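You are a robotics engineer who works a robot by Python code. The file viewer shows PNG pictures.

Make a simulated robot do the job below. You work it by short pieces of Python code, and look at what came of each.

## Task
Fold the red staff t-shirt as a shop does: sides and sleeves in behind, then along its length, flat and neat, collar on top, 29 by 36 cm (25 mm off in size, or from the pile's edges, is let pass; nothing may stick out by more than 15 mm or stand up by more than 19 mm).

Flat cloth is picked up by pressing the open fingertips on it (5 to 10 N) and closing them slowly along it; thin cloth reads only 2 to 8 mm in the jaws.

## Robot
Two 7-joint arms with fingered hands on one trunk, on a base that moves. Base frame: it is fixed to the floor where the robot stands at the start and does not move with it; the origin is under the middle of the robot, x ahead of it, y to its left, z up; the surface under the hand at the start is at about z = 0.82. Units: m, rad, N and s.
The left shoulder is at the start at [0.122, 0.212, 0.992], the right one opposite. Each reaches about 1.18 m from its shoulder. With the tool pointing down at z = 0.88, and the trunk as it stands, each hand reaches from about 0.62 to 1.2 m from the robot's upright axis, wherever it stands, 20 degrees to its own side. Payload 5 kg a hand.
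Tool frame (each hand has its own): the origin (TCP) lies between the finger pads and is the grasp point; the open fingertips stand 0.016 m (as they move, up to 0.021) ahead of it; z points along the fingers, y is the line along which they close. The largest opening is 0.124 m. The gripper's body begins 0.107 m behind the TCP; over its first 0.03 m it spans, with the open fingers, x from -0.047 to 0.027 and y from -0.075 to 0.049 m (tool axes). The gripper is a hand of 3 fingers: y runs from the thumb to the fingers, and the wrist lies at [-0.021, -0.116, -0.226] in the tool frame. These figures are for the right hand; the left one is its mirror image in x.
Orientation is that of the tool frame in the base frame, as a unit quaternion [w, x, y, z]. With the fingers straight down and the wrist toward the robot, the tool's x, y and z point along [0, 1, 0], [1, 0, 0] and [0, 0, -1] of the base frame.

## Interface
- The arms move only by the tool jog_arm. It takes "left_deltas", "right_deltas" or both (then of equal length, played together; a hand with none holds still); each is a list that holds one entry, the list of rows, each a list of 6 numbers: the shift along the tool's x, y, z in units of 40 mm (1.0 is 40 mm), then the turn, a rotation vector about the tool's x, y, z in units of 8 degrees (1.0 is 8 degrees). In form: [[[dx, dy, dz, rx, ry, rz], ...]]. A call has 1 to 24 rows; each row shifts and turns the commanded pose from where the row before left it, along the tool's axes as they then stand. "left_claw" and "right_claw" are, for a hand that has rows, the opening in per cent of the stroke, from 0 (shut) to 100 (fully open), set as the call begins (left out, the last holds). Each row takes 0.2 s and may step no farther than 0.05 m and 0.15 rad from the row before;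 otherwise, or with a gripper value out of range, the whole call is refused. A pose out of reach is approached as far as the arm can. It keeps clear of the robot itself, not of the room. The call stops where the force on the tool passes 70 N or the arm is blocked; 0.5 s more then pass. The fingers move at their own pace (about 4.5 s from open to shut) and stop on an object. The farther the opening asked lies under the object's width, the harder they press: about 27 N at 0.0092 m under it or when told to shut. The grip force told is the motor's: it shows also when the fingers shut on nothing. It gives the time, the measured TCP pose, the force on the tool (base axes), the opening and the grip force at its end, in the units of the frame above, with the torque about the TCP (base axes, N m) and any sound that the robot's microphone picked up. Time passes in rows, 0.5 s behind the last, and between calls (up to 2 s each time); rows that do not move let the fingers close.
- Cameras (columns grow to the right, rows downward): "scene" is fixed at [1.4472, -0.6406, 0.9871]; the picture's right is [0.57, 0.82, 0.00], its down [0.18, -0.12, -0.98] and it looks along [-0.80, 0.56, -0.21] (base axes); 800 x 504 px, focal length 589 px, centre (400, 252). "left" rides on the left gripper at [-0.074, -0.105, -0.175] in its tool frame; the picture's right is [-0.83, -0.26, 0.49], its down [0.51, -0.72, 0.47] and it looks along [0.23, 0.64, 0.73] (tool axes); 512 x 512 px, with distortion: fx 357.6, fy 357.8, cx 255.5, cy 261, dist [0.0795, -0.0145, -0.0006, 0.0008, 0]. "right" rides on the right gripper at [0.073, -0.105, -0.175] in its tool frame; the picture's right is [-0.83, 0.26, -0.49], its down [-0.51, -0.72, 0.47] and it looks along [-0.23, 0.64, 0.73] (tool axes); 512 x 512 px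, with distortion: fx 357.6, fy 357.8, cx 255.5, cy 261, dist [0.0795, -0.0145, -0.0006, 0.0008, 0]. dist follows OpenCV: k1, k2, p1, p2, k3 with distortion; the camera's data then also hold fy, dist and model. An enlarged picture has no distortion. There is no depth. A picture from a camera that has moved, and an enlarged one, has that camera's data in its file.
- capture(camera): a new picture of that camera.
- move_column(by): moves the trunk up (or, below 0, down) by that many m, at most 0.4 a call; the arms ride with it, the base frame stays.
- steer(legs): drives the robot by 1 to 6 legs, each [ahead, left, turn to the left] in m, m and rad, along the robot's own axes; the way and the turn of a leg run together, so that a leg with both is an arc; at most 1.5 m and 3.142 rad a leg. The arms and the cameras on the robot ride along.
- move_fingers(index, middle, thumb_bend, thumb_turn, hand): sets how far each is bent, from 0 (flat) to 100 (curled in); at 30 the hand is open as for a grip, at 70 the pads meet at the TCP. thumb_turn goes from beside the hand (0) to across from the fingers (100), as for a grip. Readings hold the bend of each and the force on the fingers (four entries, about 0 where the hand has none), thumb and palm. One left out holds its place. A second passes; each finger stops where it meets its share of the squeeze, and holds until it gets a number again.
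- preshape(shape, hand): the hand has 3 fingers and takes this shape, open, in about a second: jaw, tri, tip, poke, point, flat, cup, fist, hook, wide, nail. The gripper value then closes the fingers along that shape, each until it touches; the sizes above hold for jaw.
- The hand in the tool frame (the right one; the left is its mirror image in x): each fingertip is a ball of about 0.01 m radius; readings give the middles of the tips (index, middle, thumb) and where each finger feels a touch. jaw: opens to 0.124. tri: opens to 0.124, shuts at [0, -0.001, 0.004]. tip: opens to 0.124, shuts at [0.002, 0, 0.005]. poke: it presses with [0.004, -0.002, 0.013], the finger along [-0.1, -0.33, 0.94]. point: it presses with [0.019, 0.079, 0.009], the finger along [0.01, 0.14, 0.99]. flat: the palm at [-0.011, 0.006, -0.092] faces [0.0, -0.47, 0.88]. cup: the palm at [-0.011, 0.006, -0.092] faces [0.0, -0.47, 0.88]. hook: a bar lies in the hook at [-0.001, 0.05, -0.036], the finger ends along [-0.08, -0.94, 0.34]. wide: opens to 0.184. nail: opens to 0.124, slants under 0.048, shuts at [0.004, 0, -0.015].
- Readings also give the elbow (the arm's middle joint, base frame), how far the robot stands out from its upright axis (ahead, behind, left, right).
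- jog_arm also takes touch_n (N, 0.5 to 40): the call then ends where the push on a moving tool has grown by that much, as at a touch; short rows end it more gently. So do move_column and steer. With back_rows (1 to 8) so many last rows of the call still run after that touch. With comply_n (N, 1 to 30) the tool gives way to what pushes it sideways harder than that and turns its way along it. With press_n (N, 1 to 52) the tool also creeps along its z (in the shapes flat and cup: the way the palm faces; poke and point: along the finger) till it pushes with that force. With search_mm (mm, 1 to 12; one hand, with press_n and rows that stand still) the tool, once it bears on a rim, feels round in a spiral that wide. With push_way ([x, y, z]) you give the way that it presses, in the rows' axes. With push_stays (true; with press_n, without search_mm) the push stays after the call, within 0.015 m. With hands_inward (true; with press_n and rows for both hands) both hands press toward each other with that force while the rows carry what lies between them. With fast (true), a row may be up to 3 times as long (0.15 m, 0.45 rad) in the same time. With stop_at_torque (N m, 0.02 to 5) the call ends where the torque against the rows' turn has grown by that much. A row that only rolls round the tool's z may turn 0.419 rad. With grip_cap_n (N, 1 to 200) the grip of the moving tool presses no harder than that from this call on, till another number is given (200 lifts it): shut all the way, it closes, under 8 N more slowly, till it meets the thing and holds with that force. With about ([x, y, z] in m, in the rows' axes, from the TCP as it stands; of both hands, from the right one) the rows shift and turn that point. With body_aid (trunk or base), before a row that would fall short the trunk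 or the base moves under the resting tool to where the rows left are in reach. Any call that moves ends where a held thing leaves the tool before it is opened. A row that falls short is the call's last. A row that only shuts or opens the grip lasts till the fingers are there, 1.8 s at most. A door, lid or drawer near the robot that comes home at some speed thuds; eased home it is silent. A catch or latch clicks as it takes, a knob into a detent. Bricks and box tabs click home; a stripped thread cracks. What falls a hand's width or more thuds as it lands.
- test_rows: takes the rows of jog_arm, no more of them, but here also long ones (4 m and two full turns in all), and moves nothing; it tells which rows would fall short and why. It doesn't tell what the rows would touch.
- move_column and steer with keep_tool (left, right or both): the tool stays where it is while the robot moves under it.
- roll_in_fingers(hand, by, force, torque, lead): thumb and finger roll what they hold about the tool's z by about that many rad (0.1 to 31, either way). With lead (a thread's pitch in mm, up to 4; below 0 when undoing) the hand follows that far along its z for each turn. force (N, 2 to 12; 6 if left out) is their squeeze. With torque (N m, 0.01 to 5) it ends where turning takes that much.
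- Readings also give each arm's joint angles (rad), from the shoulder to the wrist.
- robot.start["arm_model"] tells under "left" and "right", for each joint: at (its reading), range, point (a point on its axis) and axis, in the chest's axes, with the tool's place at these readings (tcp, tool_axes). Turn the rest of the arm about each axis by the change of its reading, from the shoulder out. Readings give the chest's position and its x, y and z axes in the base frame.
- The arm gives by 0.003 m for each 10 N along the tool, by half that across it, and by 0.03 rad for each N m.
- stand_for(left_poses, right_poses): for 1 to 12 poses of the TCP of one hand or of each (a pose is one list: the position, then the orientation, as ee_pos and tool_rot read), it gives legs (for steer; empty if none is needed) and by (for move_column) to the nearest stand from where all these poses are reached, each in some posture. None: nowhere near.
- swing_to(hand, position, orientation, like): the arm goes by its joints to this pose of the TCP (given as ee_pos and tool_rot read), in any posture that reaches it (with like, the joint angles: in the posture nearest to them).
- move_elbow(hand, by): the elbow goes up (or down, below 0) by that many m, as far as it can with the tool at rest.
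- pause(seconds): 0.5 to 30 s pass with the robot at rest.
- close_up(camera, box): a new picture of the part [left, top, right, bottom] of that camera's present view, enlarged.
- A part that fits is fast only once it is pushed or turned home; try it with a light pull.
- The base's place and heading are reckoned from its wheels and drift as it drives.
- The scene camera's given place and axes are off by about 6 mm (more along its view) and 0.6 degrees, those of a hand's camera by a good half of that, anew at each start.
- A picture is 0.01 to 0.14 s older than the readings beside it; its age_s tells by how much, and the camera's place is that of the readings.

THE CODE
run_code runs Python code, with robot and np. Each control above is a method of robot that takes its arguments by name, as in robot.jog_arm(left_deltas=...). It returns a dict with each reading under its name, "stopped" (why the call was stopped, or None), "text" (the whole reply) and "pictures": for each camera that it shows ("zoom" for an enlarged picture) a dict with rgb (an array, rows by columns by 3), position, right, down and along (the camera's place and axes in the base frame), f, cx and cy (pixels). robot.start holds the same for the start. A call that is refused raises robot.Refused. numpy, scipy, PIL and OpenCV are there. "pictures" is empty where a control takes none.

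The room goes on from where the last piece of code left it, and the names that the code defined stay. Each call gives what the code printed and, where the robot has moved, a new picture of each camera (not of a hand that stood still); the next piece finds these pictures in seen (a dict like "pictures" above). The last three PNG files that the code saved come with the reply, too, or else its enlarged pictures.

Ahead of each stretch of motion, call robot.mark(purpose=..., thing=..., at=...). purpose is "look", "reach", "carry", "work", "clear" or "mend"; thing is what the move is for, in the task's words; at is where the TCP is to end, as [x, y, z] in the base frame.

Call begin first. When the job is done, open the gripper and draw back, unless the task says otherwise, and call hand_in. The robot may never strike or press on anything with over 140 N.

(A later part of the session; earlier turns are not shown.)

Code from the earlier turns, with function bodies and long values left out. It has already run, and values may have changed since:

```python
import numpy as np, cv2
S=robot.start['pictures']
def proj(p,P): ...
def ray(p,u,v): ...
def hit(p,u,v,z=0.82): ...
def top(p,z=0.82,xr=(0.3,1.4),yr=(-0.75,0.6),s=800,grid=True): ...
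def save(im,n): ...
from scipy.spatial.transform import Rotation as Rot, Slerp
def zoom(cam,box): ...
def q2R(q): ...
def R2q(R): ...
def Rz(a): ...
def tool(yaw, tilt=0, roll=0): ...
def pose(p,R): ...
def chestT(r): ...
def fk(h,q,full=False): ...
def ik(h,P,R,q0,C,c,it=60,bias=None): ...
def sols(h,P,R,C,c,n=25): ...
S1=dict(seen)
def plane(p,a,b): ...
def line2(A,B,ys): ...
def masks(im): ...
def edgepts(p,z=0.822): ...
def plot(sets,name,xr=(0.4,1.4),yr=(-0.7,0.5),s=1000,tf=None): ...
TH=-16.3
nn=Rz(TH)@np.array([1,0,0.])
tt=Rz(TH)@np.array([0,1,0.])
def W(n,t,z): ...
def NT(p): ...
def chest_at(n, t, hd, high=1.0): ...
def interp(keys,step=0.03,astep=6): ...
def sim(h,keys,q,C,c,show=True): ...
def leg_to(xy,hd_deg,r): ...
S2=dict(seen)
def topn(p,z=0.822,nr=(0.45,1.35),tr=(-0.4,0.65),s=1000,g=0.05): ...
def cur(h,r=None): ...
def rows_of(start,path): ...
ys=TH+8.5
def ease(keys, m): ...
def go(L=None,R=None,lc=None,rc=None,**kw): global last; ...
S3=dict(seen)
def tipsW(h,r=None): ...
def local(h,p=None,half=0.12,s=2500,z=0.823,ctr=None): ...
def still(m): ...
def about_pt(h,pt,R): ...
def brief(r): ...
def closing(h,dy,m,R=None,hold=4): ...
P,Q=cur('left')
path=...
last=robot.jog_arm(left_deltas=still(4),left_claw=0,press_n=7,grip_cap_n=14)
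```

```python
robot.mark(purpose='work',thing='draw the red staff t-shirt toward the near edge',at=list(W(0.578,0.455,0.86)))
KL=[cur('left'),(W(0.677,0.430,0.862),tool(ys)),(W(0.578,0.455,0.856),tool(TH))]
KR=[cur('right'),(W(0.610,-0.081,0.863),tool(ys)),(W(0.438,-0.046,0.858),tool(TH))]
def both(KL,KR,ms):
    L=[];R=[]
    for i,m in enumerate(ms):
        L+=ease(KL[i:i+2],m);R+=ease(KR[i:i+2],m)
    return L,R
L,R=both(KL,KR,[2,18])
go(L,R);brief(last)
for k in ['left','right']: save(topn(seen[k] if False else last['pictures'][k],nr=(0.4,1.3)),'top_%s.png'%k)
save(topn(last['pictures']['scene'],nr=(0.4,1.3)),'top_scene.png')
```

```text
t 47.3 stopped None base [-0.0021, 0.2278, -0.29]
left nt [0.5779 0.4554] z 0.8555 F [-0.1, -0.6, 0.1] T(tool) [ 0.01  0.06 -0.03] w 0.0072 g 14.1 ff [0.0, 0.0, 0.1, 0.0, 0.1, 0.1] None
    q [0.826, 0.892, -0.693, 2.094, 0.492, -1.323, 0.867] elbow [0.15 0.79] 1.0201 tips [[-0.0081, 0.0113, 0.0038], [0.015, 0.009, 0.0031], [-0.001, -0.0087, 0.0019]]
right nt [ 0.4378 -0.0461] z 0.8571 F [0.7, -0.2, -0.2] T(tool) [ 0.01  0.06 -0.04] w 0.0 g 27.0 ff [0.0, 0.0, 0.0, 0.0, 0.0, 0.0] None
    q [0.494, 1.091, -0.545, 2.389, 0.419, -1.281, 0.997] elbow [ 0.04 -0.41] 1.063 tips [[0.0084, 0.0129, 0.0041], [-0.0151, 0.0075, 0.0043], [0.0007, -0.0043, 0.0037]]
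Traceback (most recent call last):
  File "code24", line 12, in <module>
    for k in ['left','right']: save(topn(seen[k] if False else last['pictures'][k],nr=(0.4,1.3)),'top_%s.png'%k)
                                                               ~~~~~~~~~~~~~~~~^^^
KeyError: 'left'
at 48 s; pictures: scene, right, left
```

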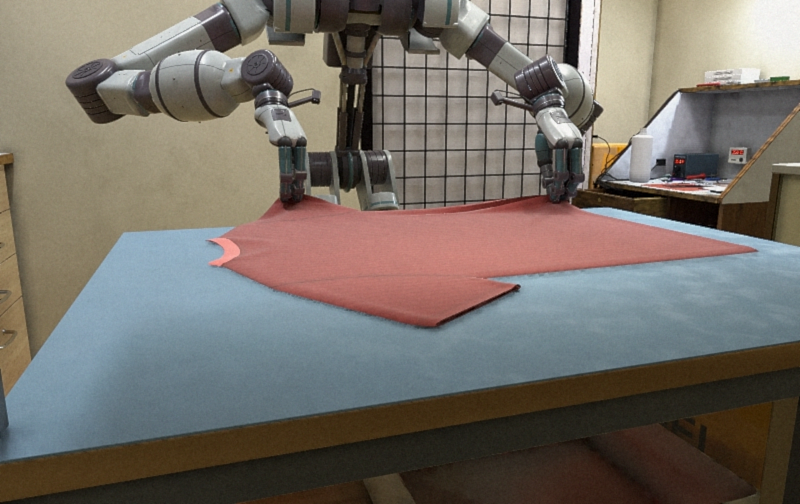

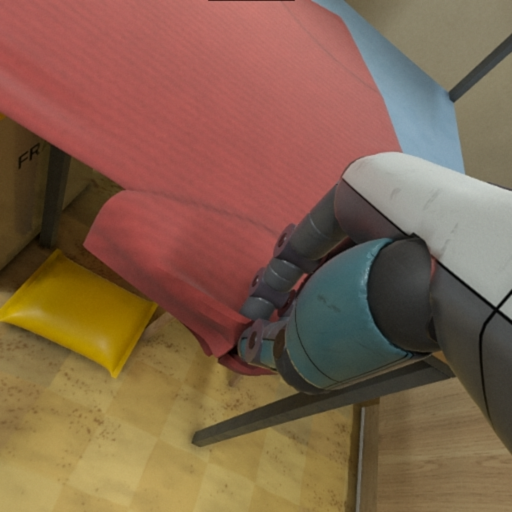

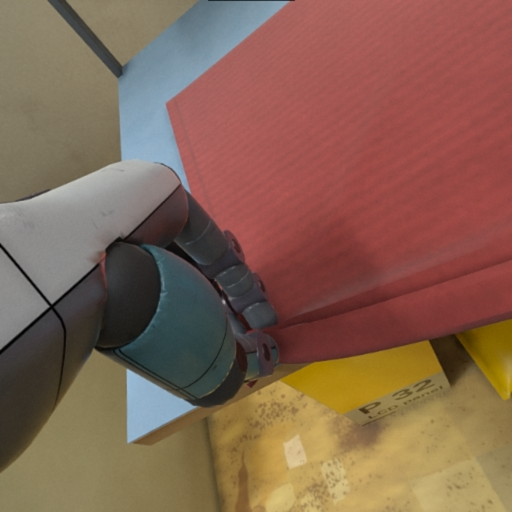

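```python
S4=dict(seen)
from scipy.optimize import least_squares
from scipy.ndimage import map_coordinates
def corr(p,par):
    q=dict(p);M=np.stack([p['right'],p['down'],p['along']],1)
    M2=M@Rot.from_rotvec(par[:3]).as_matrix()
    q['position']=p['position']+M@par[3:6];q['right'],q['down'],q['along']=M2.T;return q
def rays(p,uv):
    uv=np.asarray(uv,float)
    if 'dist' in p and p['dist'] is not None:
        K=np.array([[p['f'],0,p['cx']],[0,p.get('fy',p['f']),p['cy']],[0,0,1]])
        xy=cv2.undistortPoints(uv.reshape(-1,1,2),K,np.array(p['dist']))[:,0]
    else: xy=(uv-[p['cx'],p['cy']])/p['f']
    return np.c_[xy,np.ones(len(xy))]
def edge_obs(p,A,B,sign,kind,w=9,m=60):
    # A,B: 3D ends; finds where blue table meets something else (kind 't') or red (kind 'r'); sign: side on which blue lies (NT dir)
    f=p['rgb'].astype(float)+1;bl=cv2.GaussianBlur((f[...,2]-f[...,0])/(f[...,2]+f[...,0]),(0,0),0.7)
    rd=cv2.GaussianBlur((f[...,0]-f[...,1])/(f[...,1]+f[...,0]),(0,0),0.7)
    lin=cv2.GaussianBlur(f[...,2]-f[...,0],(0,0),0.7)
    out=[];H,Wd=bl.shape
    for a in np.linspace(0.04,0.96,m):
        P=A+(B-A)*a;u=proj(p,P);u2=proj(p,P+(B-A)*0.002);u3=proj(p,P+sign*0.003)
        if np.isnan(u).any() or not(w+2<u[0]<Wd-w-2 and w+2<u[1]<H-w-2):continue
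        d=(u2-u)/np.linalg.norm(u2-u);nrm=np.array([-d[1],d[0]]);nrm*=np.sign(nrm@(u3-u))
        s=np.arange(-w,w+0.01,0.25);pts=u+s[:,None]*nrm
        g=lambda I:map_coordinates(I,[pts[:,1],pts[:,0]],order=1)
        b_,r_,l_=g(bl),g(rd),g(lin);lum=g(f[...,2])
        if b_[-6:].mean()<0.07 or lum[-6:].mean()<95:continue
        isred=r_[:6].mean()>0.16 and g(f[...,1]/f[...,2])[:6].mean()<1.25
        if kind=='r' and not isred:continue
        if kind=='t' and (isred or b_[:6].mean()>-0.06):continue
        gr=np.gradient(l_);i=np.argmax(gr[4:-4])+4
        out.append(u+s[i]*nrm)
    return np.array(out)
ZT=0.82
def line_nt(a,b,z): return W(a[0],a[1],z),W(b[0],b[1],z)
lines={'near':(line_nt((0.556,-0.33),(0.568,0.585),ZT),nn,'t'),'far':(line_nt((1.24,-0.30),(1.255,0.54),ZT),-nn,'t'),
       'left':(line_nt((0.568,0.585),(1.2,0.58),ZT),-tt,'t'),'right':(line_nt((0.556,-0.335),(1.2,-0.335),ZT),tt,'t'),
       'sfar':(line_nt((1.105,0.52),(1.165,0.16),0.823),nn,'r'),'shem':(line_nt((0.63,0.458),(1.10,0.527),0.823),tt,'r'),
       'snear':(line_nt((0.627,0.44),(0.675,0.06),0.823),-nn,'r'),'ssh':(line_nt((0.59,-0.109),(0.745,-0.176),0.823),-tt,'r')}
obs=[]
pics=[(k,D[k],ini) for D,ini in [(S,1),(S1,1),(S2,1),(S3,1),(S4,0)] for k in ['left','right']]+[('scene',S1['scene'],1),('scene',S4['scene'],0)]
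tiles=[]
for k,p,ini in pics:
    im=p['rgb'].copy()
    for nm,((A,B),sg,kind) in lines.items():
        if kind=='r' and not ini: continue
        o=edge_obs(p,A,B,sg,kind)
        if len(o)>=5:
            obs.append((k,p,nm,rays(p,o)))
            for u in o: cv2.circle(im,(int(round(u[0])),int(round(u[1]))),1,(0,255,0),-1)
    tiles.append(im)
save(np.concatenate([np.concatenate(tiles[0:10:2],1),np.concatenate(tiles[1:10:2],1)],0),'o1.png');save(np.concatenate(tiles[10:],1),'o2.png')
print([(o[0],o[2],len(o[3])) for o in obs])
```

```text
[('left', 'far', 25), ('left', 'left', 14), ('left', 'sfar', 60), ('left', 'shem', 9), ('right', 'far', 8), ('right', 'right', 8), ('right', 'ssh', 60), ('left', 'far', 28), ('left', 'left', 34), ('left', 'sfar', 60), ('left', 'shem', 58), ('right', 'far', 31), ('right', 'sfar', 60), ('right', 'ssh', 60), ('left', 'far', 30), ('left', 'sfar', 60), ('left', 'shem', 42), ('left', 'snear', 6), ('right', 'near', 20), ('right', 'far', 36), ('right', 'right', 20), ('right', 'sfar', 43), ('right', 'snear', 6), ('right', 'ssh', 60), ('left', 'far', 8), ('left', 'left', 27), ('left', 'sfar', 29), ('left', 'shem', 34), ('left', 'snear', 21), ('right', 'near', 15), ('right', 'far', 13), ('right', 'right', 10), ('right', 'snear', 11), ('left', 'far', 8), ('left', 'left', 28), ('right', 'far', 17), ('right', 'right', 23), ('scene', 'near', 20), ('scene', 'far', 13), ('scene', 'left', 27), ('scene', 'right', 57), ('scene', 'sfar', 37), ('scene', 'shem', 31), ('scene', 'ssh', 35), ('scene', 'near', 8), ('scene', 'far', 27), ('scene', 'left', 37), ('scene', 'right', 57)]
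at 48 s; pictures: o2.png
```

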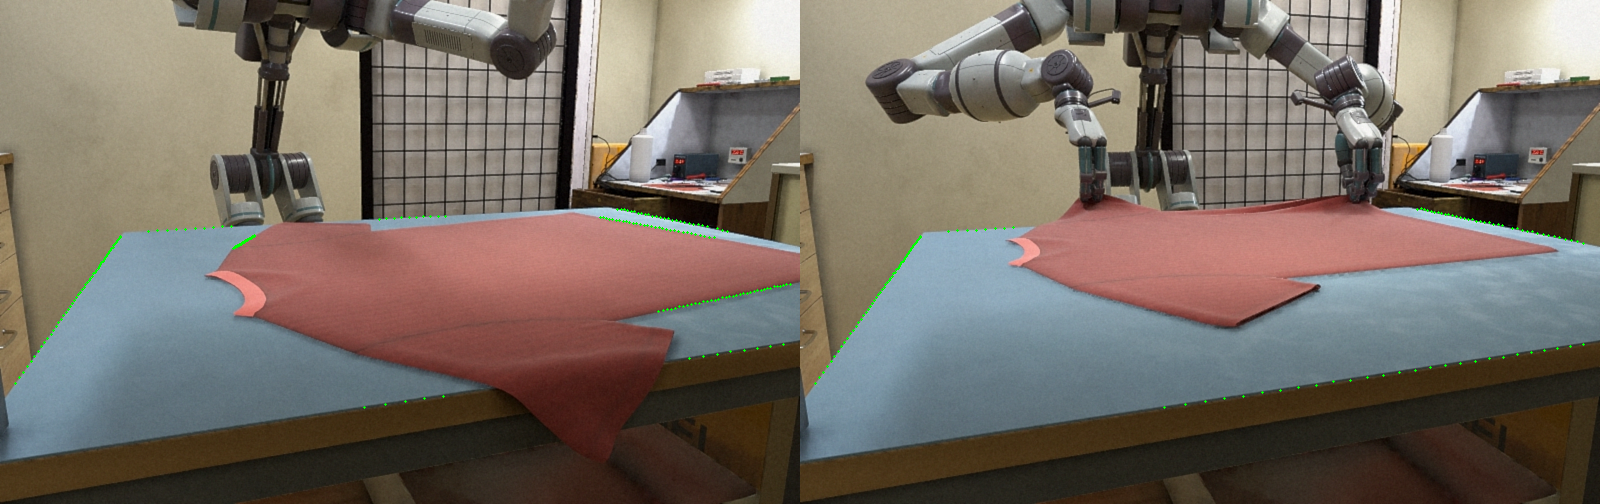

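```python
ids={id(p):i for i,(k,p,_) in enumerate(pics)}
early={id(D[k]) for D in (S,S1) for k in ('left','right')}
def unpack(x):
    return dict(left=x[0:6],right=x[6:12],scene=x[12:18],tab=x[18:24],sh=x[24:32],odo=x[32:35],per=x[35:].reshape(-1,3))
def lines3(u):
    n0,n1,t0,t1,an,z=u['tab'];Rr=Rz(np.degrees(an));c0=W(0.9,0.125,0)
    def T(n,t): return c0+Rr@(W(n,t,z)-c0)
    L={'near':(T(n0,t0),T(n0,t1)),'far':(T(n1,t0),T(n1,t1)),'left':(T(n0,t1),T(n1,t1)),'right':(T(n0,t0),T(n1,t0))}
    for i,nm in enumerate(['sfar','shem','snear','ssh']):
        (A,B),sg,_=lines[nm];dz=np.array([0,0,z+0.003-0.823])
        L[nm]=(A+sg*u['sh'][2*i]+dz,B+sg*u['sh'][2*i+1]+dz)
    return L
def res(x):
    u=unpack(x);L=lines3(u);out=[]
    for k,p,nm,rs in obs:
        q=corr(p,u[k]);M=np.stack([q['right'],q['down'],q['along']],1);pos=q['position']
        if k!='scene': pos=pos+u['per'][ids[id(p)]]
        if id(p) in early:
            Ro=Rz(np.degrees(u['odo'][2]));M=Ro@M;pos=Ro@pos+[u['odo'][0],u['odo'][1],0]
        A,B=L[nm];n=M.T@np.cross(A-pos,B-pos);n/=np.linalg.norm(n[:2])
        out.append((rs@n)*p['f']/0.5*np.sqrt(min(1,6/len(rs))))
    pri=[u['left'][:3]/0.007,u['left'][3:]/0.003,u['right'][:3]/0.007,u['right'][3:]/0.003,u['scene'][:3]/0.011,u['scene'][3:]/0.007,u['odo']/[0.003,0.003,0.004],u['per'].ravel()/0.0012,[(u['tab'][5]-0.82)/0.002]]
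    return np.concatenate(out+pri)
x0=np.zeros(35+30);x0[18:24]=[0.56,1.245,-0.335,0.585,0,0.82]
sol=least_squares(res,x0,loss='soft_l1',x_scale=0.003)
U=unpack(sol.x)
for k in U: print(k,np.round(U[k],4))
print(np.percentile(np.abs(res(sol.x)),[50,90,99]))
def cal(k,p): 
    if k=='scene': return corr(p,U['scene'])
    return corr(p,U[k])
for k in ['left','right','scene']: save(topn(cal(k,S4[k]),z=U['tab'][5]+0.003,nr=(0.4,1.3)),'top_%s.png'%k)
```

```text
left [ 0.004   0.0001 -0.0024 -0.0015  0.0053 -0.0028]
right [ 0.0008  0.0021  0.0073  0.0004 -0.0021  0.0015]
scene [ 0.002   0.006   0.0005 -0.0093  0.0002 -0.0021]
tab [ 0.5608  1.2538 -0.3372  0.5873 -0.0133  0.8196]
sh [ 0.0051  0.0001  0.0022  0.0048  0.0046 -0.0051 -0.0023 -0.0027]
odo [ 0.0011 -0.0025 -0.0011]
per [[-0.     -0.0005 -0.    ]
 [ 0.0001  0.0002  0.0003]
 [-0.0005  0.     -0.0008]
 [ 0.0006 -0.0001  0.0007]
 [ 0.0013  0.0009 -0.001 ]
 [ 0.0012  0.0001  0.0012]
 [-0.0013  0.0003  0.0015]
 [-0.0007  0.0002 -0.0011]
 [ 0.0002 -0.0006  0.0009]
 [-0.0005 -0.0003 -0.0015]]
[0.10969779 0.37545055 0.92483416]
at 48 s; pictures: top_left.png, top_right.png, top_scene.png
```

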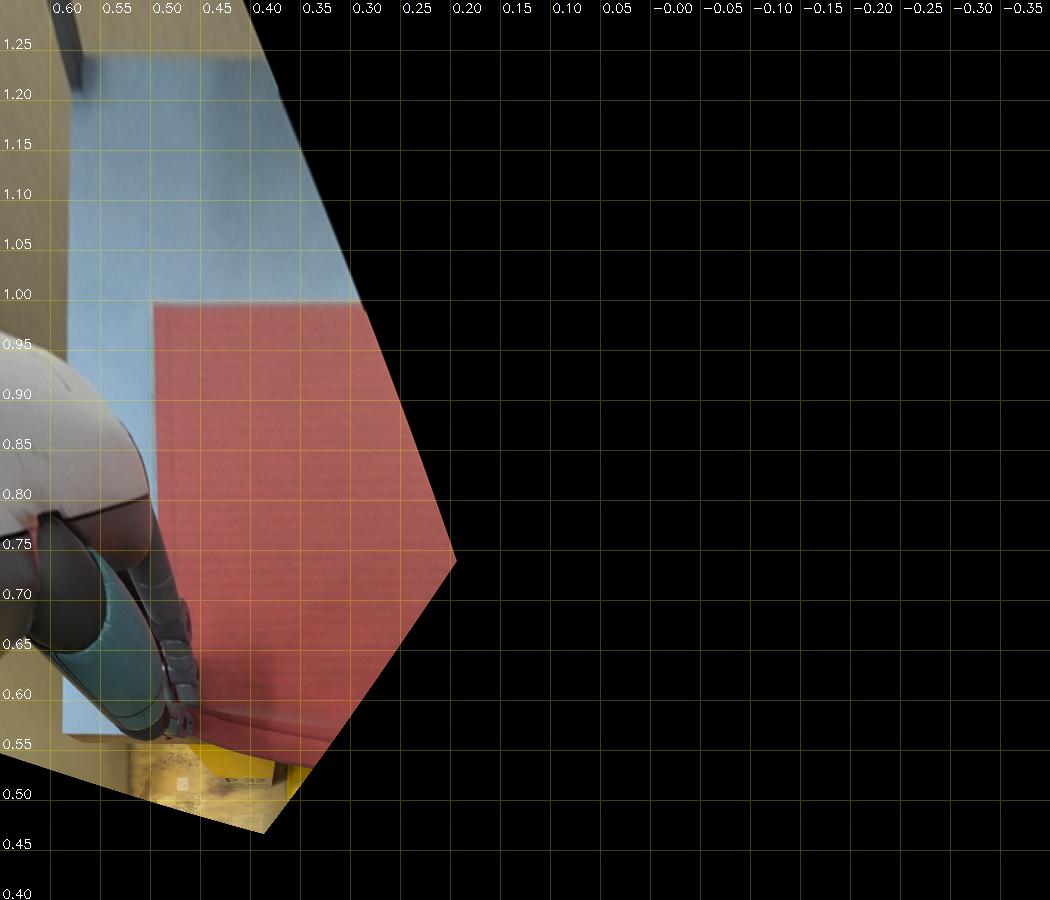

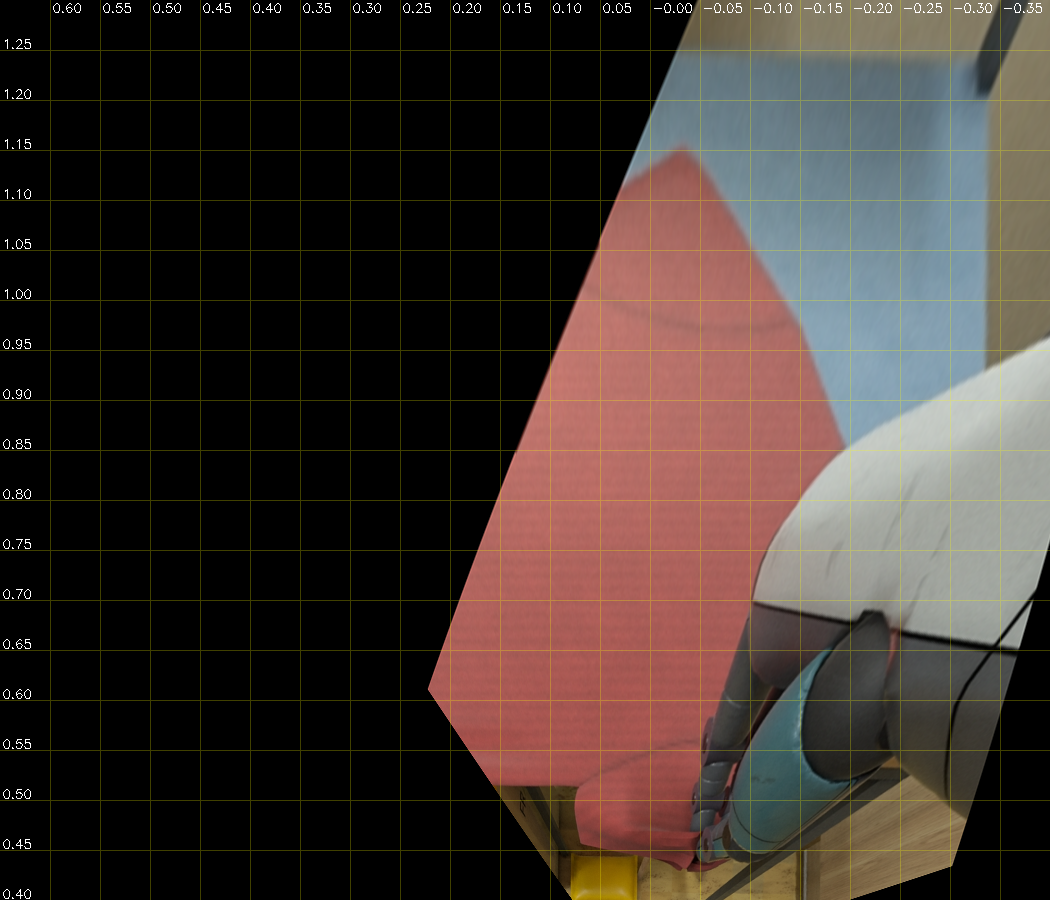

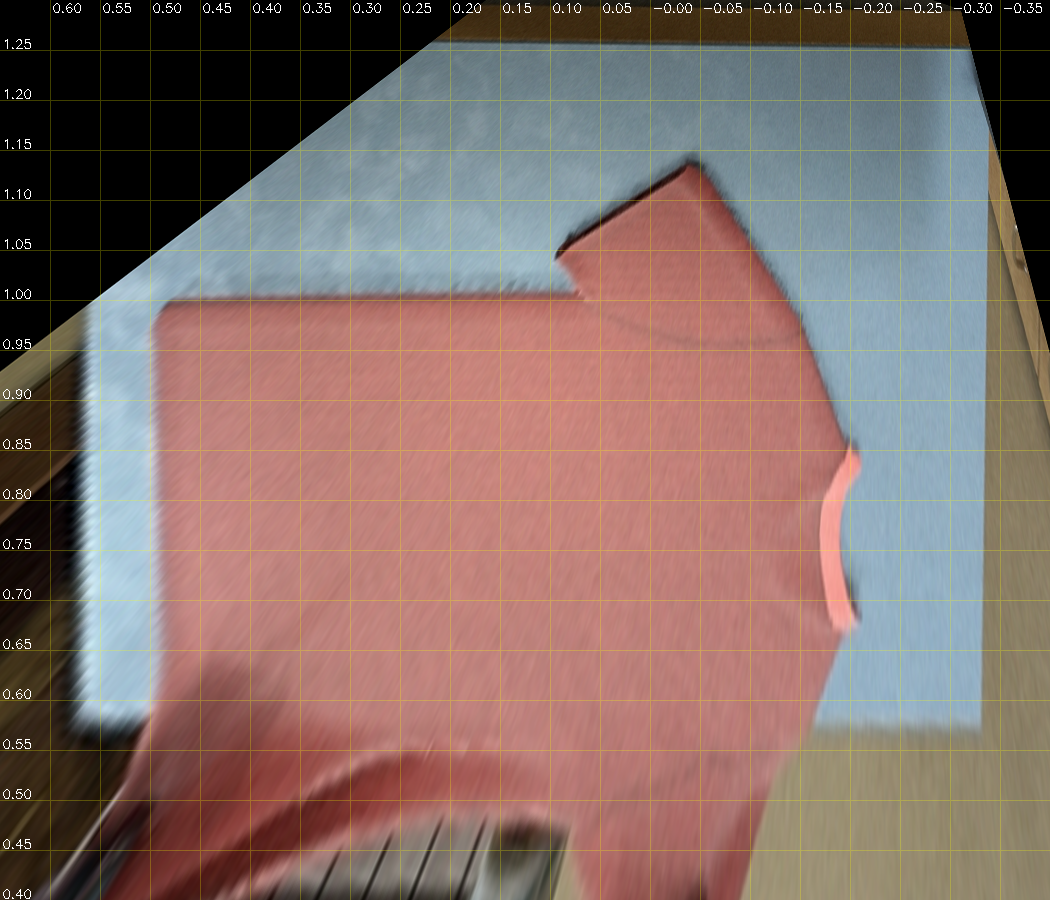

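```python
from scipy.interpolate import PchipInterpolator, CubicSpline
def curve(h,keys,m,t_=None):
    # keys: (s, n, t, z, yaw, tilt); starts from the present pose
    K=np.array(keys,float);x=np.arange(1,m+1)/m;s=0.55*x+0.45*(3*x*x-2*x**3)
    V=PchipInterpolator(K[:,0],K[:,1:])(s)
    return [(W(*v[:3]),tool(v[3],v[4],v[5] if len(v)>5 else 0)) for v in V]
KL=[(0,0.578,0.455,0.856,TH,0),(0.25,0.598,0.456,0.876,TH,-5),(0.5,0.632,0.457,0.895,TH,-15),(0.75,0.652,0.457,0.885,TH,-27),(1,0.650,0.457,0.856,TH,-35)]
KR=[(0,0.438,-0.046,0.857,TH,0),(0.25,0.505,-0.046,0.935,TH,-5),(0.5,0.615,-0.045,0.992,TH,-15),(0.75,0.72,-0.044,0.945,TH,-27),(1,0.783,-0.043,0.858,TH,-33)]
L=curve('left',KL,24);R=curve('right',KR,24)
print(robot.test_rows(left_deltas=[rows_of(cur('left'),L)],right_deltas=[rows_of(cur('right'),R)])['text'])
robot.mark(purpose='work',thing='fold near side and sleeve of the red staff t-shirt',at=list(R[-1][0]))
go(L,R);brief(last)
zs=zoom('scene',[180,130,660,330])
```

```text
every row is in reach
left fingertips at the last pose, as now bent (base frame): [[0.756, 0.247, 0.846], [0.762, 0.269, 0.848], [0.744, 0.258, 0.859]]
right fingertips at the last pose, as now bent (base frame): [[0.75, -0.257, 0.847], [0.739, -0.278, 0.85], [0.735, -0.26, 0.857]]
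t 55.7 stopped None base [-0.0021, 0.2278, -0.29]
left nt [0.6506 0.4574] z 0.8555 F [0.0, -0.5, 0.3] T(tool) [-0.03  0.03 -0.04] w 0.0068 g 14.0 ff [0.1, 0.0, 0.0, 0.1, 0.0, 0.0] None
    q [1.197, 0.625, -0.77, 1.497, 0.923, -1.747, 0.562] elbow [0.3  0.69] 1.0379 tips [[-0.0081, 0.0113, 0.0038], [0.015, 0.009, 0.0031], [-0.001, -0.0087, 0.0019]]
right nt [ 0.7827 -0.0434] z 0.8577 F [1.0, 0.5, 0.7] T(tool) [ 0.12 -0.11  0.04] w 0.0 g 27.2 ff [0.0, 0.0, 0.0, 0.0, 0.0, 0.0] None
    q [1.408, 0.424, -0.787, 0.97, 0.846, -1.613, 0.304] elbow [ 0.38 -0.17] 1.0849 tips [[0.0078, 0.0141, 0.0038], [-0.0151, 0.0075, 0.0043], [0.0, -0.0038, 0.002]]
at 56 s; pictures: scene, right, left, 062_zoom.png
```

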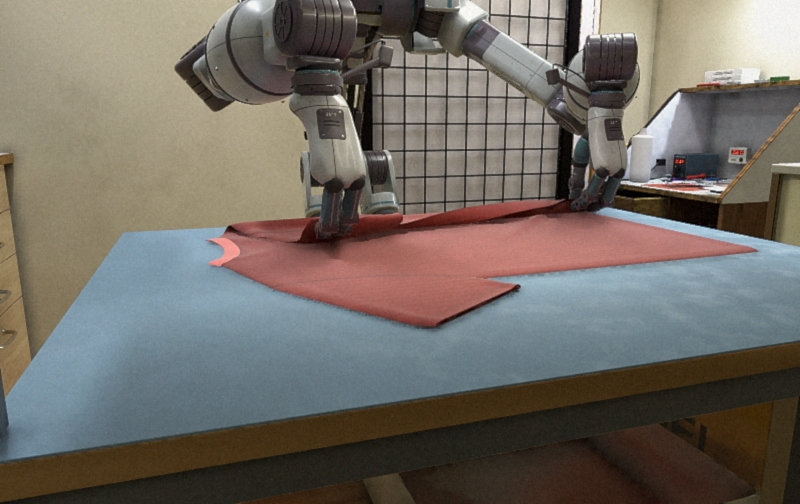

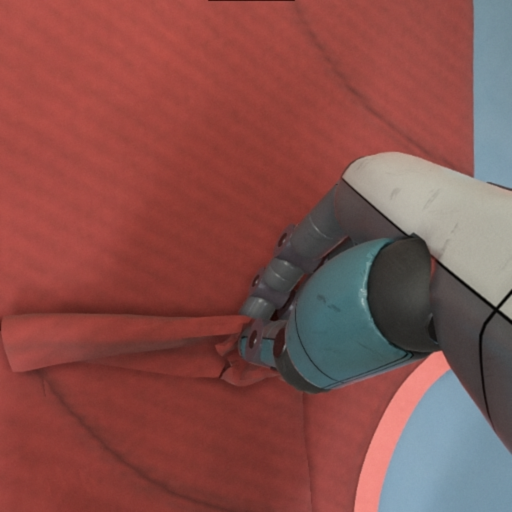

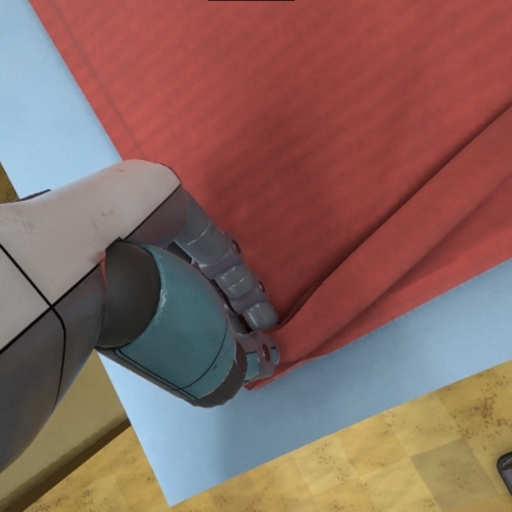

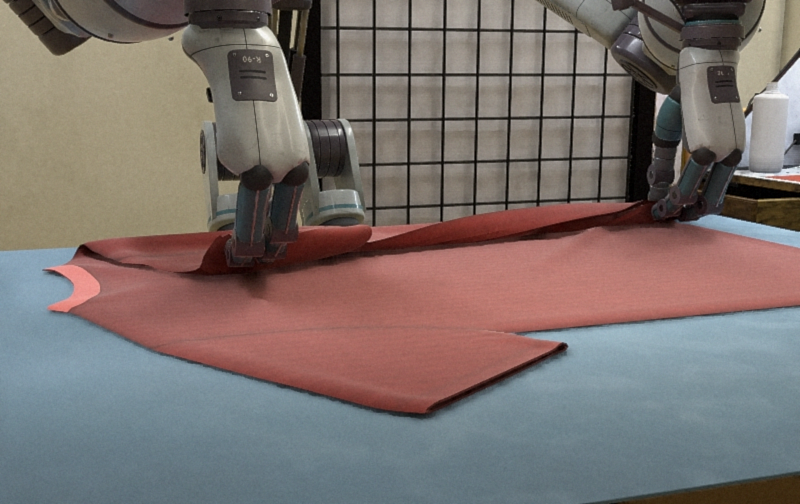

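```python
S5=dict(seen)
save(topn(cal('left',S5['left']),z=0.829,nr=(0.52,0.95),tr=(0.15,0.6),s=2000,g=0.02),'a.png')
save(topn(cal('right',S5['right']),z=0.829,nr=(0.55,1.0),tr=(-0.25,0.2),s=2000,g=0.02),'b.png')
zs=zoom('scene',[400,170,640,260]);save(zs['rgb'],'c.png')
```

```text
at 56 s; pictures: a.png, b.png, c.png
```

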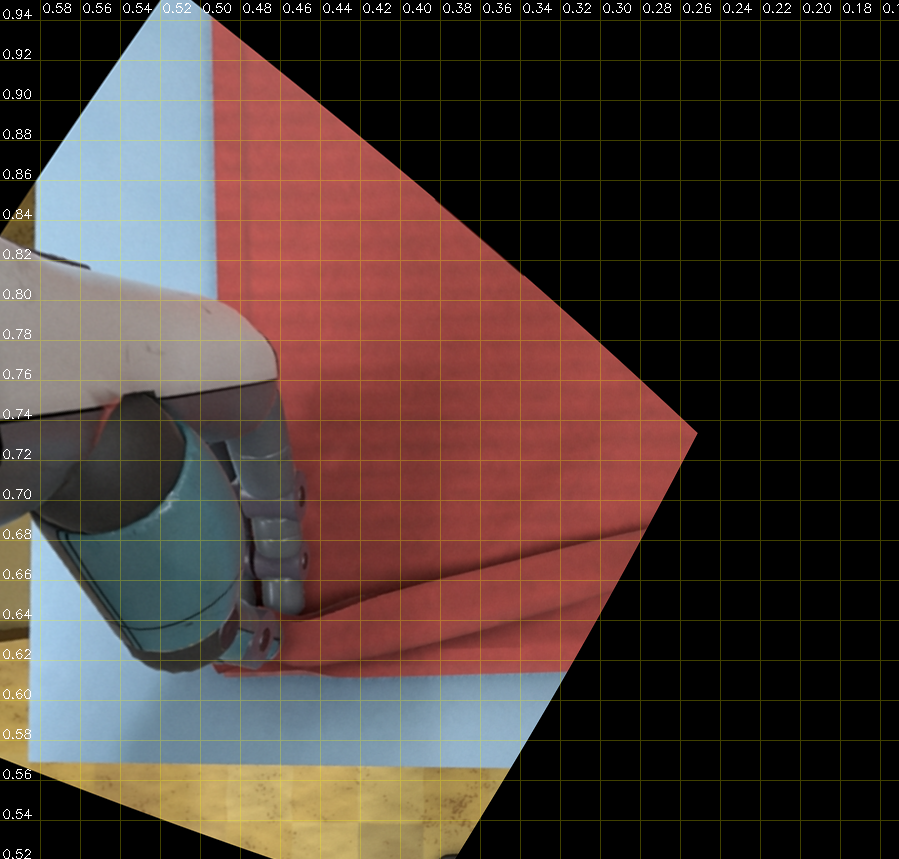

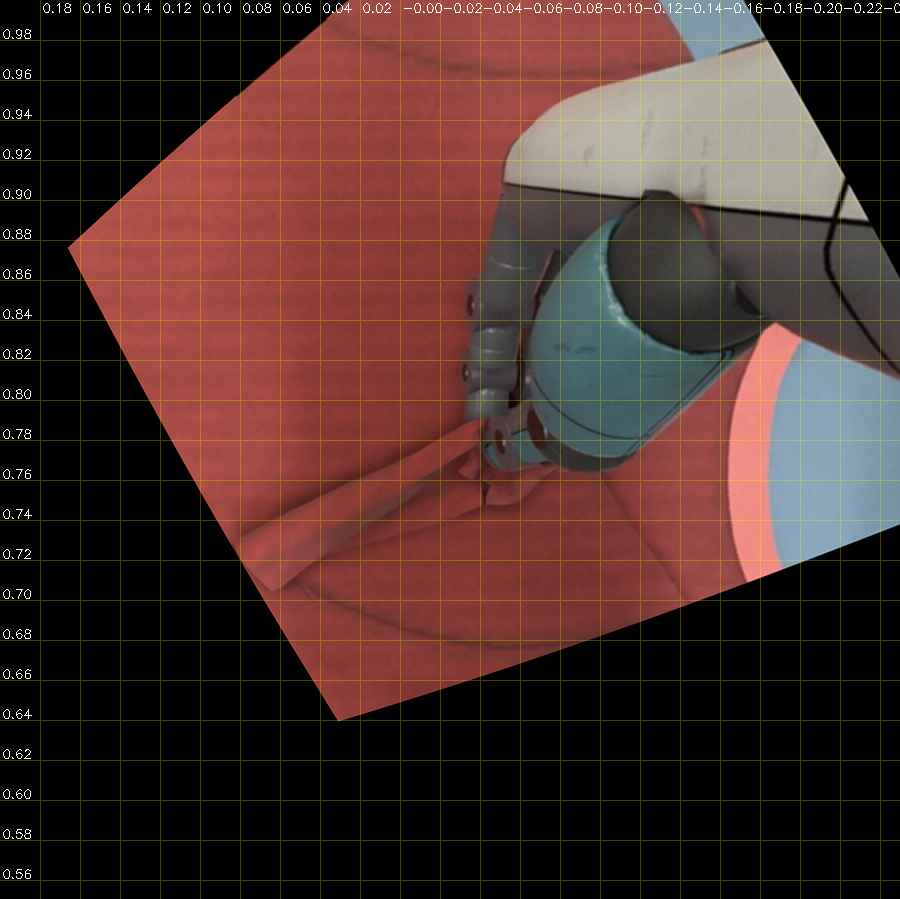

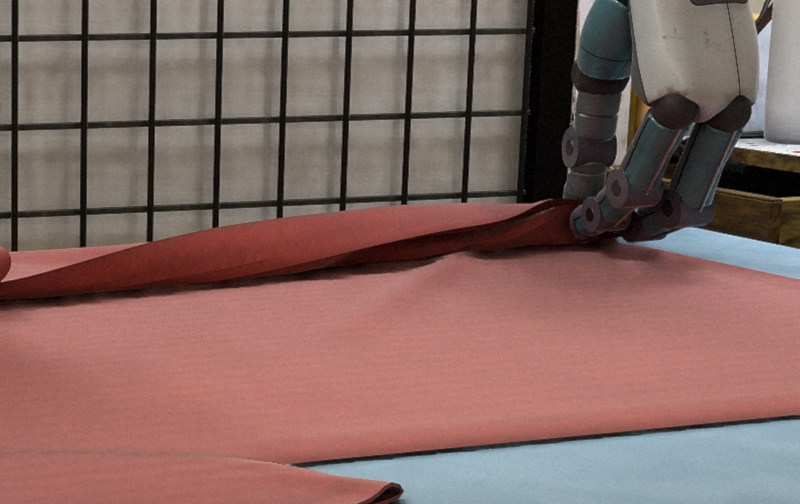

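```python
robot.mark(purpose='work',thing='lay the near edge and sleeve of the red staff t-shirt flat',at=list(W(0.80,-0.043,0.856)))
KL=[(0,0.6506,0.4574,0.8555,TH,-35),(0.5,0.655,0.4574,0.857,TH,-22),(1,0.668,0.4574,0.856,TH,-5)]
KR=[(0,0.7827,-0.0434,0.8577,TH,-33),(0.5,0.787,-0.0434,0.858,TH,-21),(1,0.80,-0.043,0.856,TH,-5)]
go(curve('left',KL,7),curve('right',KR,7),24,24);brief(last)
zs=zoom('scene',[400,170,640,260]);zs=zoom('scene',[200,190,440,280])
```

```text
t 58.1 stopped None base [-0.0021, 0.2278, -0.29]
left nt [0.6675 0.4577] z 0.8569 F [0.1, -0.1, 0.3] T(tool) [ 0.02  0.01 -0.  ] w 0.0289 g 0.0 ff [0.0, 0.0, 0.1, 0.0, 0.0, 0.0] None
    q [1.011, 0.764, -0.728, 1.82, 0.613, -1.363, 0.721] elbow [0.22 0.74] 1.0178 tips [[-0.0087, 0.0252, 0.0049], [0.016, 0.0232, 0.0049], [-0.0003, -0.025, 0.0028]]
right nt [ 0.8007 -0.0438] z 0.8561 F [0.2, -0.3, 0.2] T(tool) [ 0.06  0.03 -0.02] w 0.0296 g 0.0 ff [0.1, 0.0, 0.0, 0.1, 0.0, 0.0] None
    q [1.196, 0.583, -0.731, 1.393, 0.639, -1.255, 0.487] elbow [ 0.3  -0.24] 1.031 tips [[0.0089, 0.0235, 0.0053], [-0.0148, 0.0236, 0.0047], [-0.0005, -0.026, 0.0037]]
at 58 s; pictures: scene, right, left, 066_zoom.png, 067_zoom.png
```

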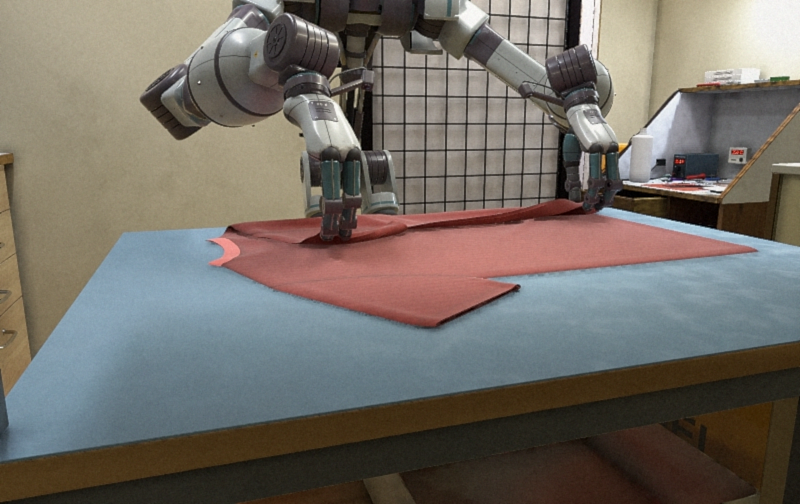

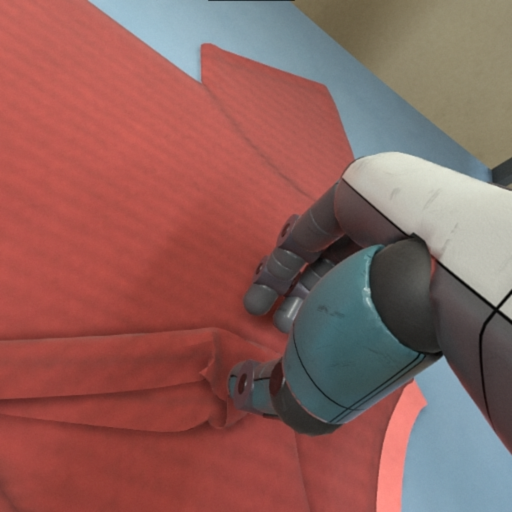

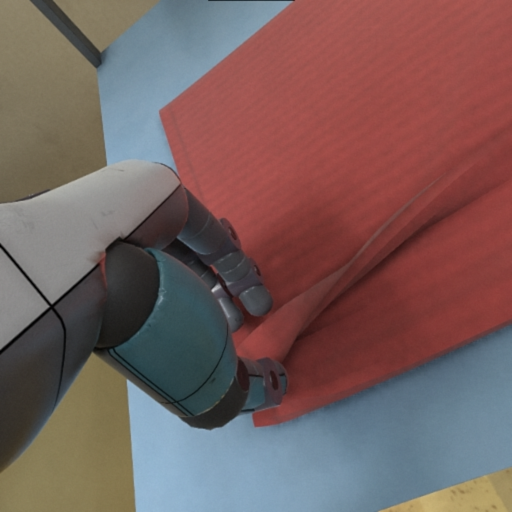

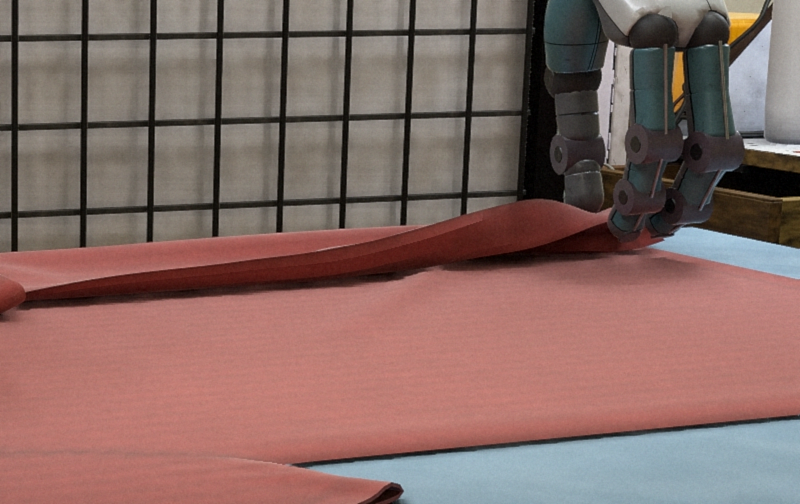

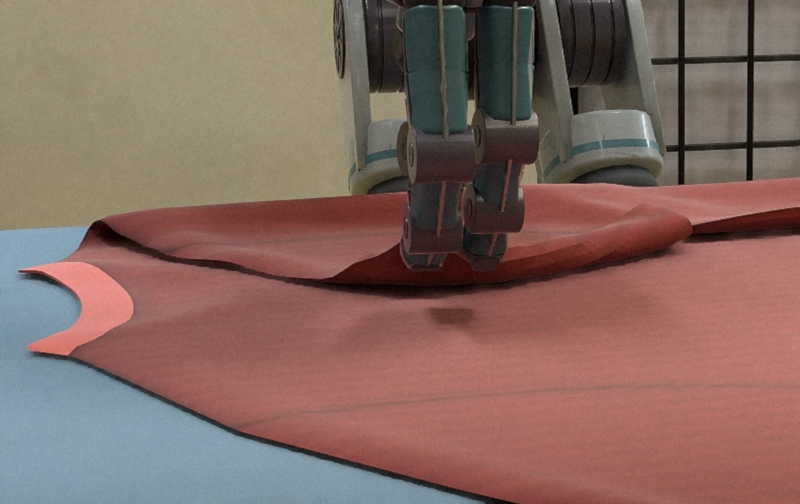

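```python
robot.mark(purpose='work',thing='lay the near edge and sleeve of the red staff t-shirt flat',at=list(W(0.885,-0.035,0.853)))
KL=[(0,0.6675,0.4577,0.8569,TH,-5),(0.3,0.685,0.4577,0.857,TH,8),(1,0.745,0.4577,0.856,TH,12)]
KR=[(0,0.8007,-0.0438,0.8561,TH,-5),(0.25,0.808,-0.042,0.855,TH,10),(1,0.885,-0.035,0.853,TH,12)]
go(curve('left',KL,12),curve('right',KR,12));brief(last)
zs=zoom('scene',[420,170,660,260]);zs=zoom('scene',[200,190,440,280])
```

```text
t 61.3 stopped None base [-0.0021, 0.2278, -0.29]
left nt [0.7445 0.4566] z 0.8551 F [0.0, -0.1, 0.1] T(tool) [ 0.02  0.02 -0.01] w 0.0289 g 0.0 ff [0.1, 0.0, 0.0, 0.1, 0.1, 0.0] None
    q [0.974, 0.724, -0.719, 1.747, 0.365, -1.07, 0.756] elbow [0.22 0.73] 1.0 tips [[-0.0087, 0.0252, 0.0049], [0.016, 0.0232, 0.0049], [-0.0003, -0.025, 0.0028]]
right nt [ 0.8842 -0.0351] z 0.8521 F [-0.2, -0.3, -0.3] T(tool) [-0.04  0.07 -0.03] w 0.0296 g 0.1 ff [0.0, 0.0, 0.0, 0.0, 0.0, 0.0] None
    q [1.187, 0.517, -0.726, 1.274, 0.443, -0.925, 0.527] elbow [ 0.31 -0.21] 1.0179 tips [[0.0089, 0.0235, 0.0053], [-0.0148, 0.0236, 0.0047], [-0.0005, -0.026, 0.0037]]
at 61 s; pictures: scene, right, left, 070_zoom.png, 071_zoom.png
```

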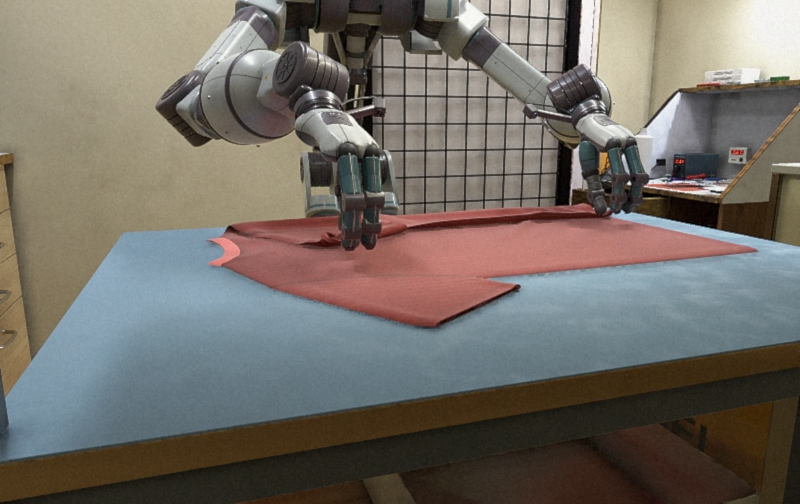

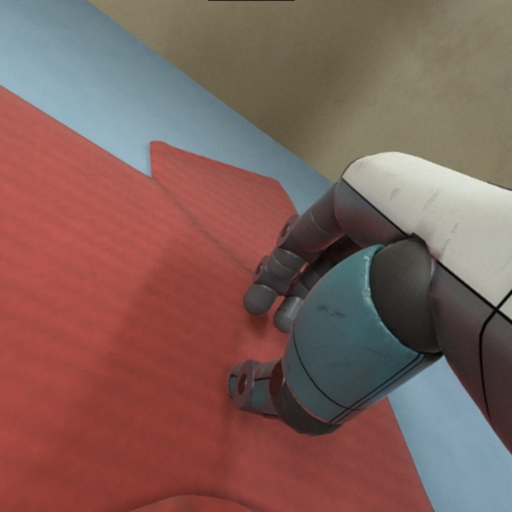

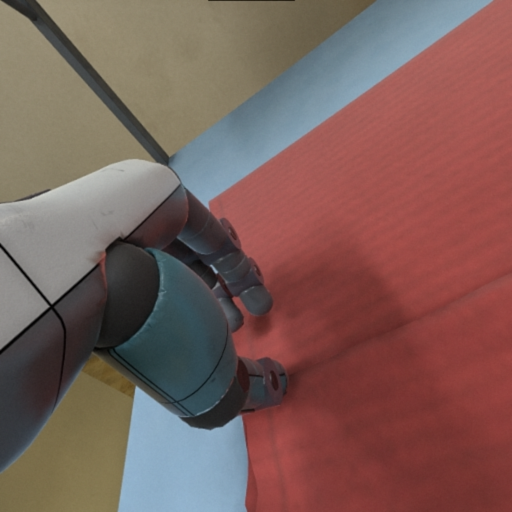

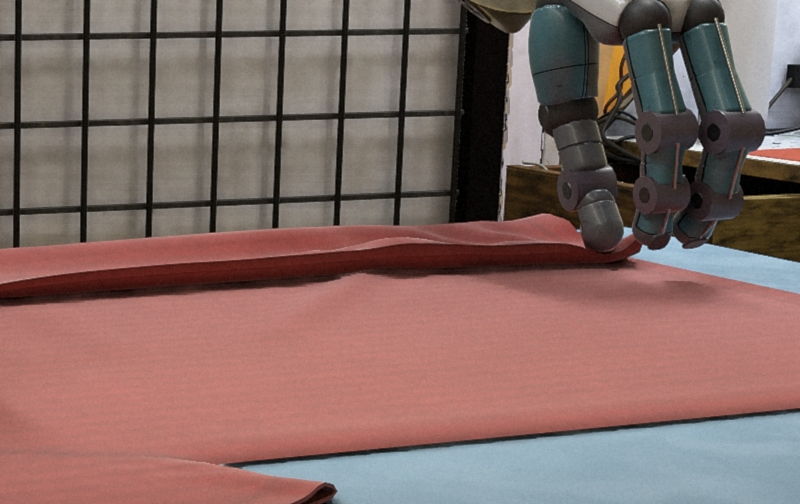

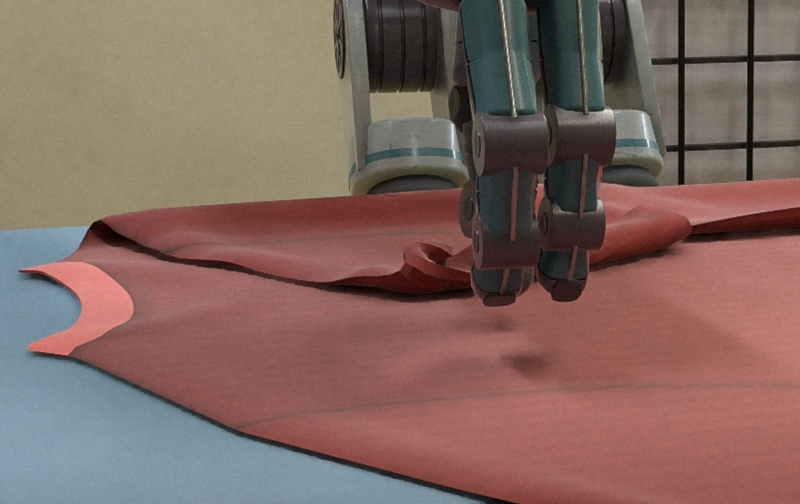

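```python
S6=dict(seen)
zs=zoom('scene',[300,200,420,270]);save(zs['rgb'],'a.png')
zs=zoom('scene',[520,180,640,250]);save(zs['rgb'],'b.png')
save(topn(cal('left',S6['left']),z=0.829,nr=(0.62,1.05),tr=(0.15,0.6),s=2000,g=0.02),'c.png')
```

```text
at 61 s; pictures: a.png, b.png, c.png
```

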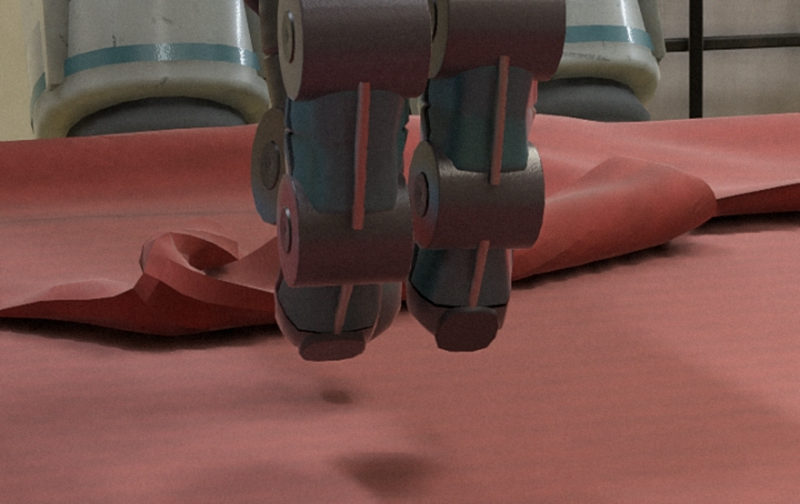

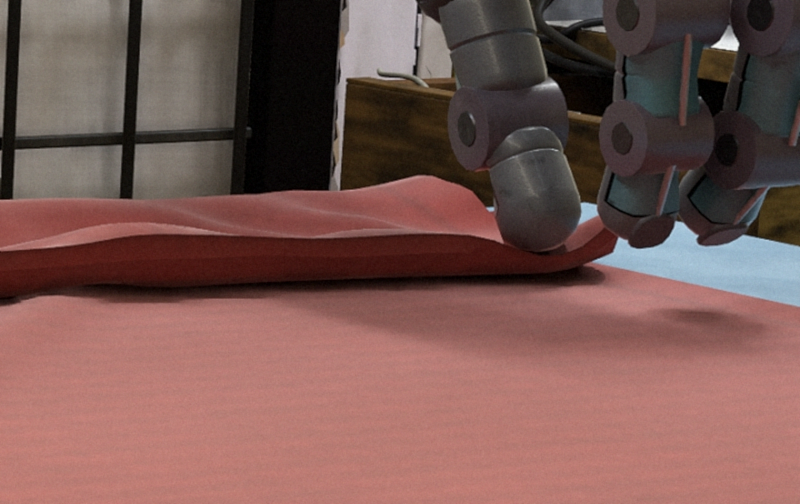

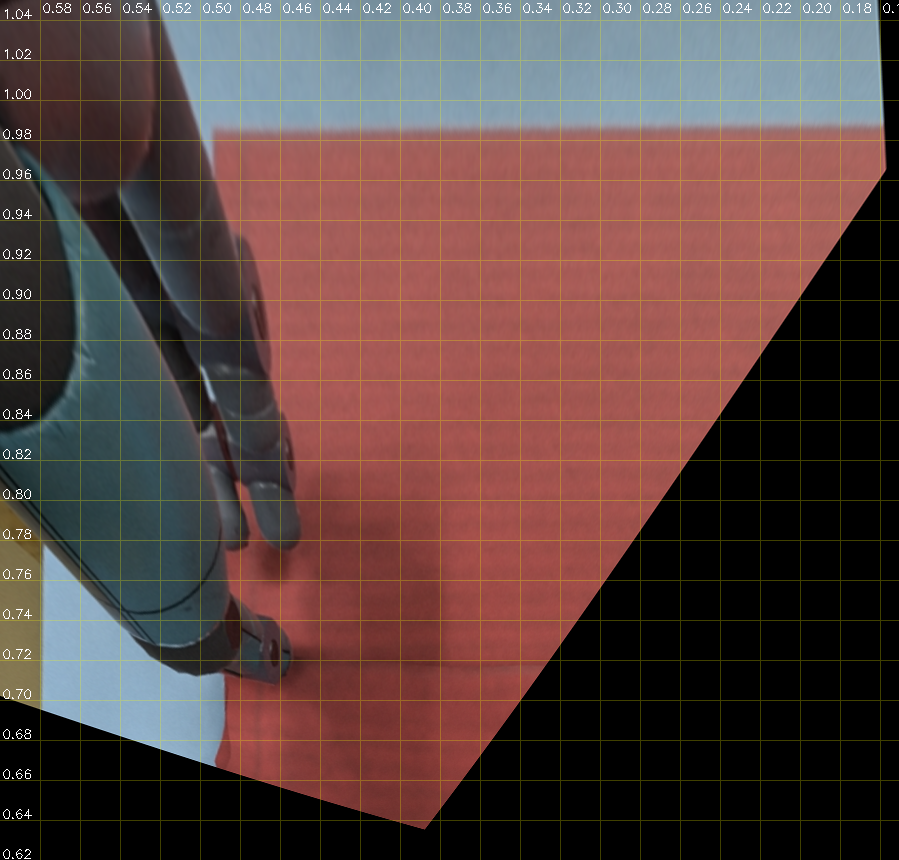

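```python
robot.mark(purpose='mend',thing='curled cuff of the red staff t-shirt',at=list(W(0.745,-0.03,0.90)))
KL=[(0,0.7445,0.4566,0.8551,TH,12),(0.4,0.745,0.457,0.885,TH,6),(1,0.70,0.46,0.90,TH,-8)]
KR=[(0,0.8842,-0.0351,0.8521,TH,12),(0.3,0.865,-0.035,0.885,TH,6),(1,0.745,-0.03,0.90,TH,-8)]
go(curve('left',KL,9),curve('right',KR,9));brief(last)
zs=zoom('scene',[420,170,660,260]);zs=zoom('scene',[200,190,440,280]);zr=zoom('right',[0,170,300,470])
```

```text
t 63.6 stopped None base [-0.0022, 0.2278, -0.29]
left nt [0.6999 0.4604] z 0.9003 F [0.3, -0.3, 0.3] T(tool) [ 0.06  0.04 -0.02] w 0.0289 g 0.0 ff [0.0, 0.0, 0.1, 0.0, 0.0, 0.0] None
    q [1.122, 0.728, -0.726, 1.74, 0.693, -1.438, 0.658] elbow [0.26 0.73] 1.0389 tips [[-0.0087, 0.0252, 0.0049], [0.016, 0.0232, 0.0049], [-0.0003, -0.025, 0.0028]]
right nt [ 0.7446 -0.0302] z 0.8999 F [0.1, -0.3, 0.2] T(tool) [ 0.05  0.05 -0.03] w 0.0296 g 0.0 ff [0.0, 0.0, 0.0, 0.0, 0.0, 0.0] None
    q [1.178, 0.642, -0.716, 1.587, 0.681, -1.422, 0.564] elbow [ 0.29 -0.26] 1.0372 tips [[0.0089, 0.0235, 0.0053], [-0.0148, 0.0236, 0.0047], [-0.0005, -0.026, 0.0037]]
at 64 s; pictures: scene, right, left, 076_zoom.png, 077_zoom.png, 078_zoom.png
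```

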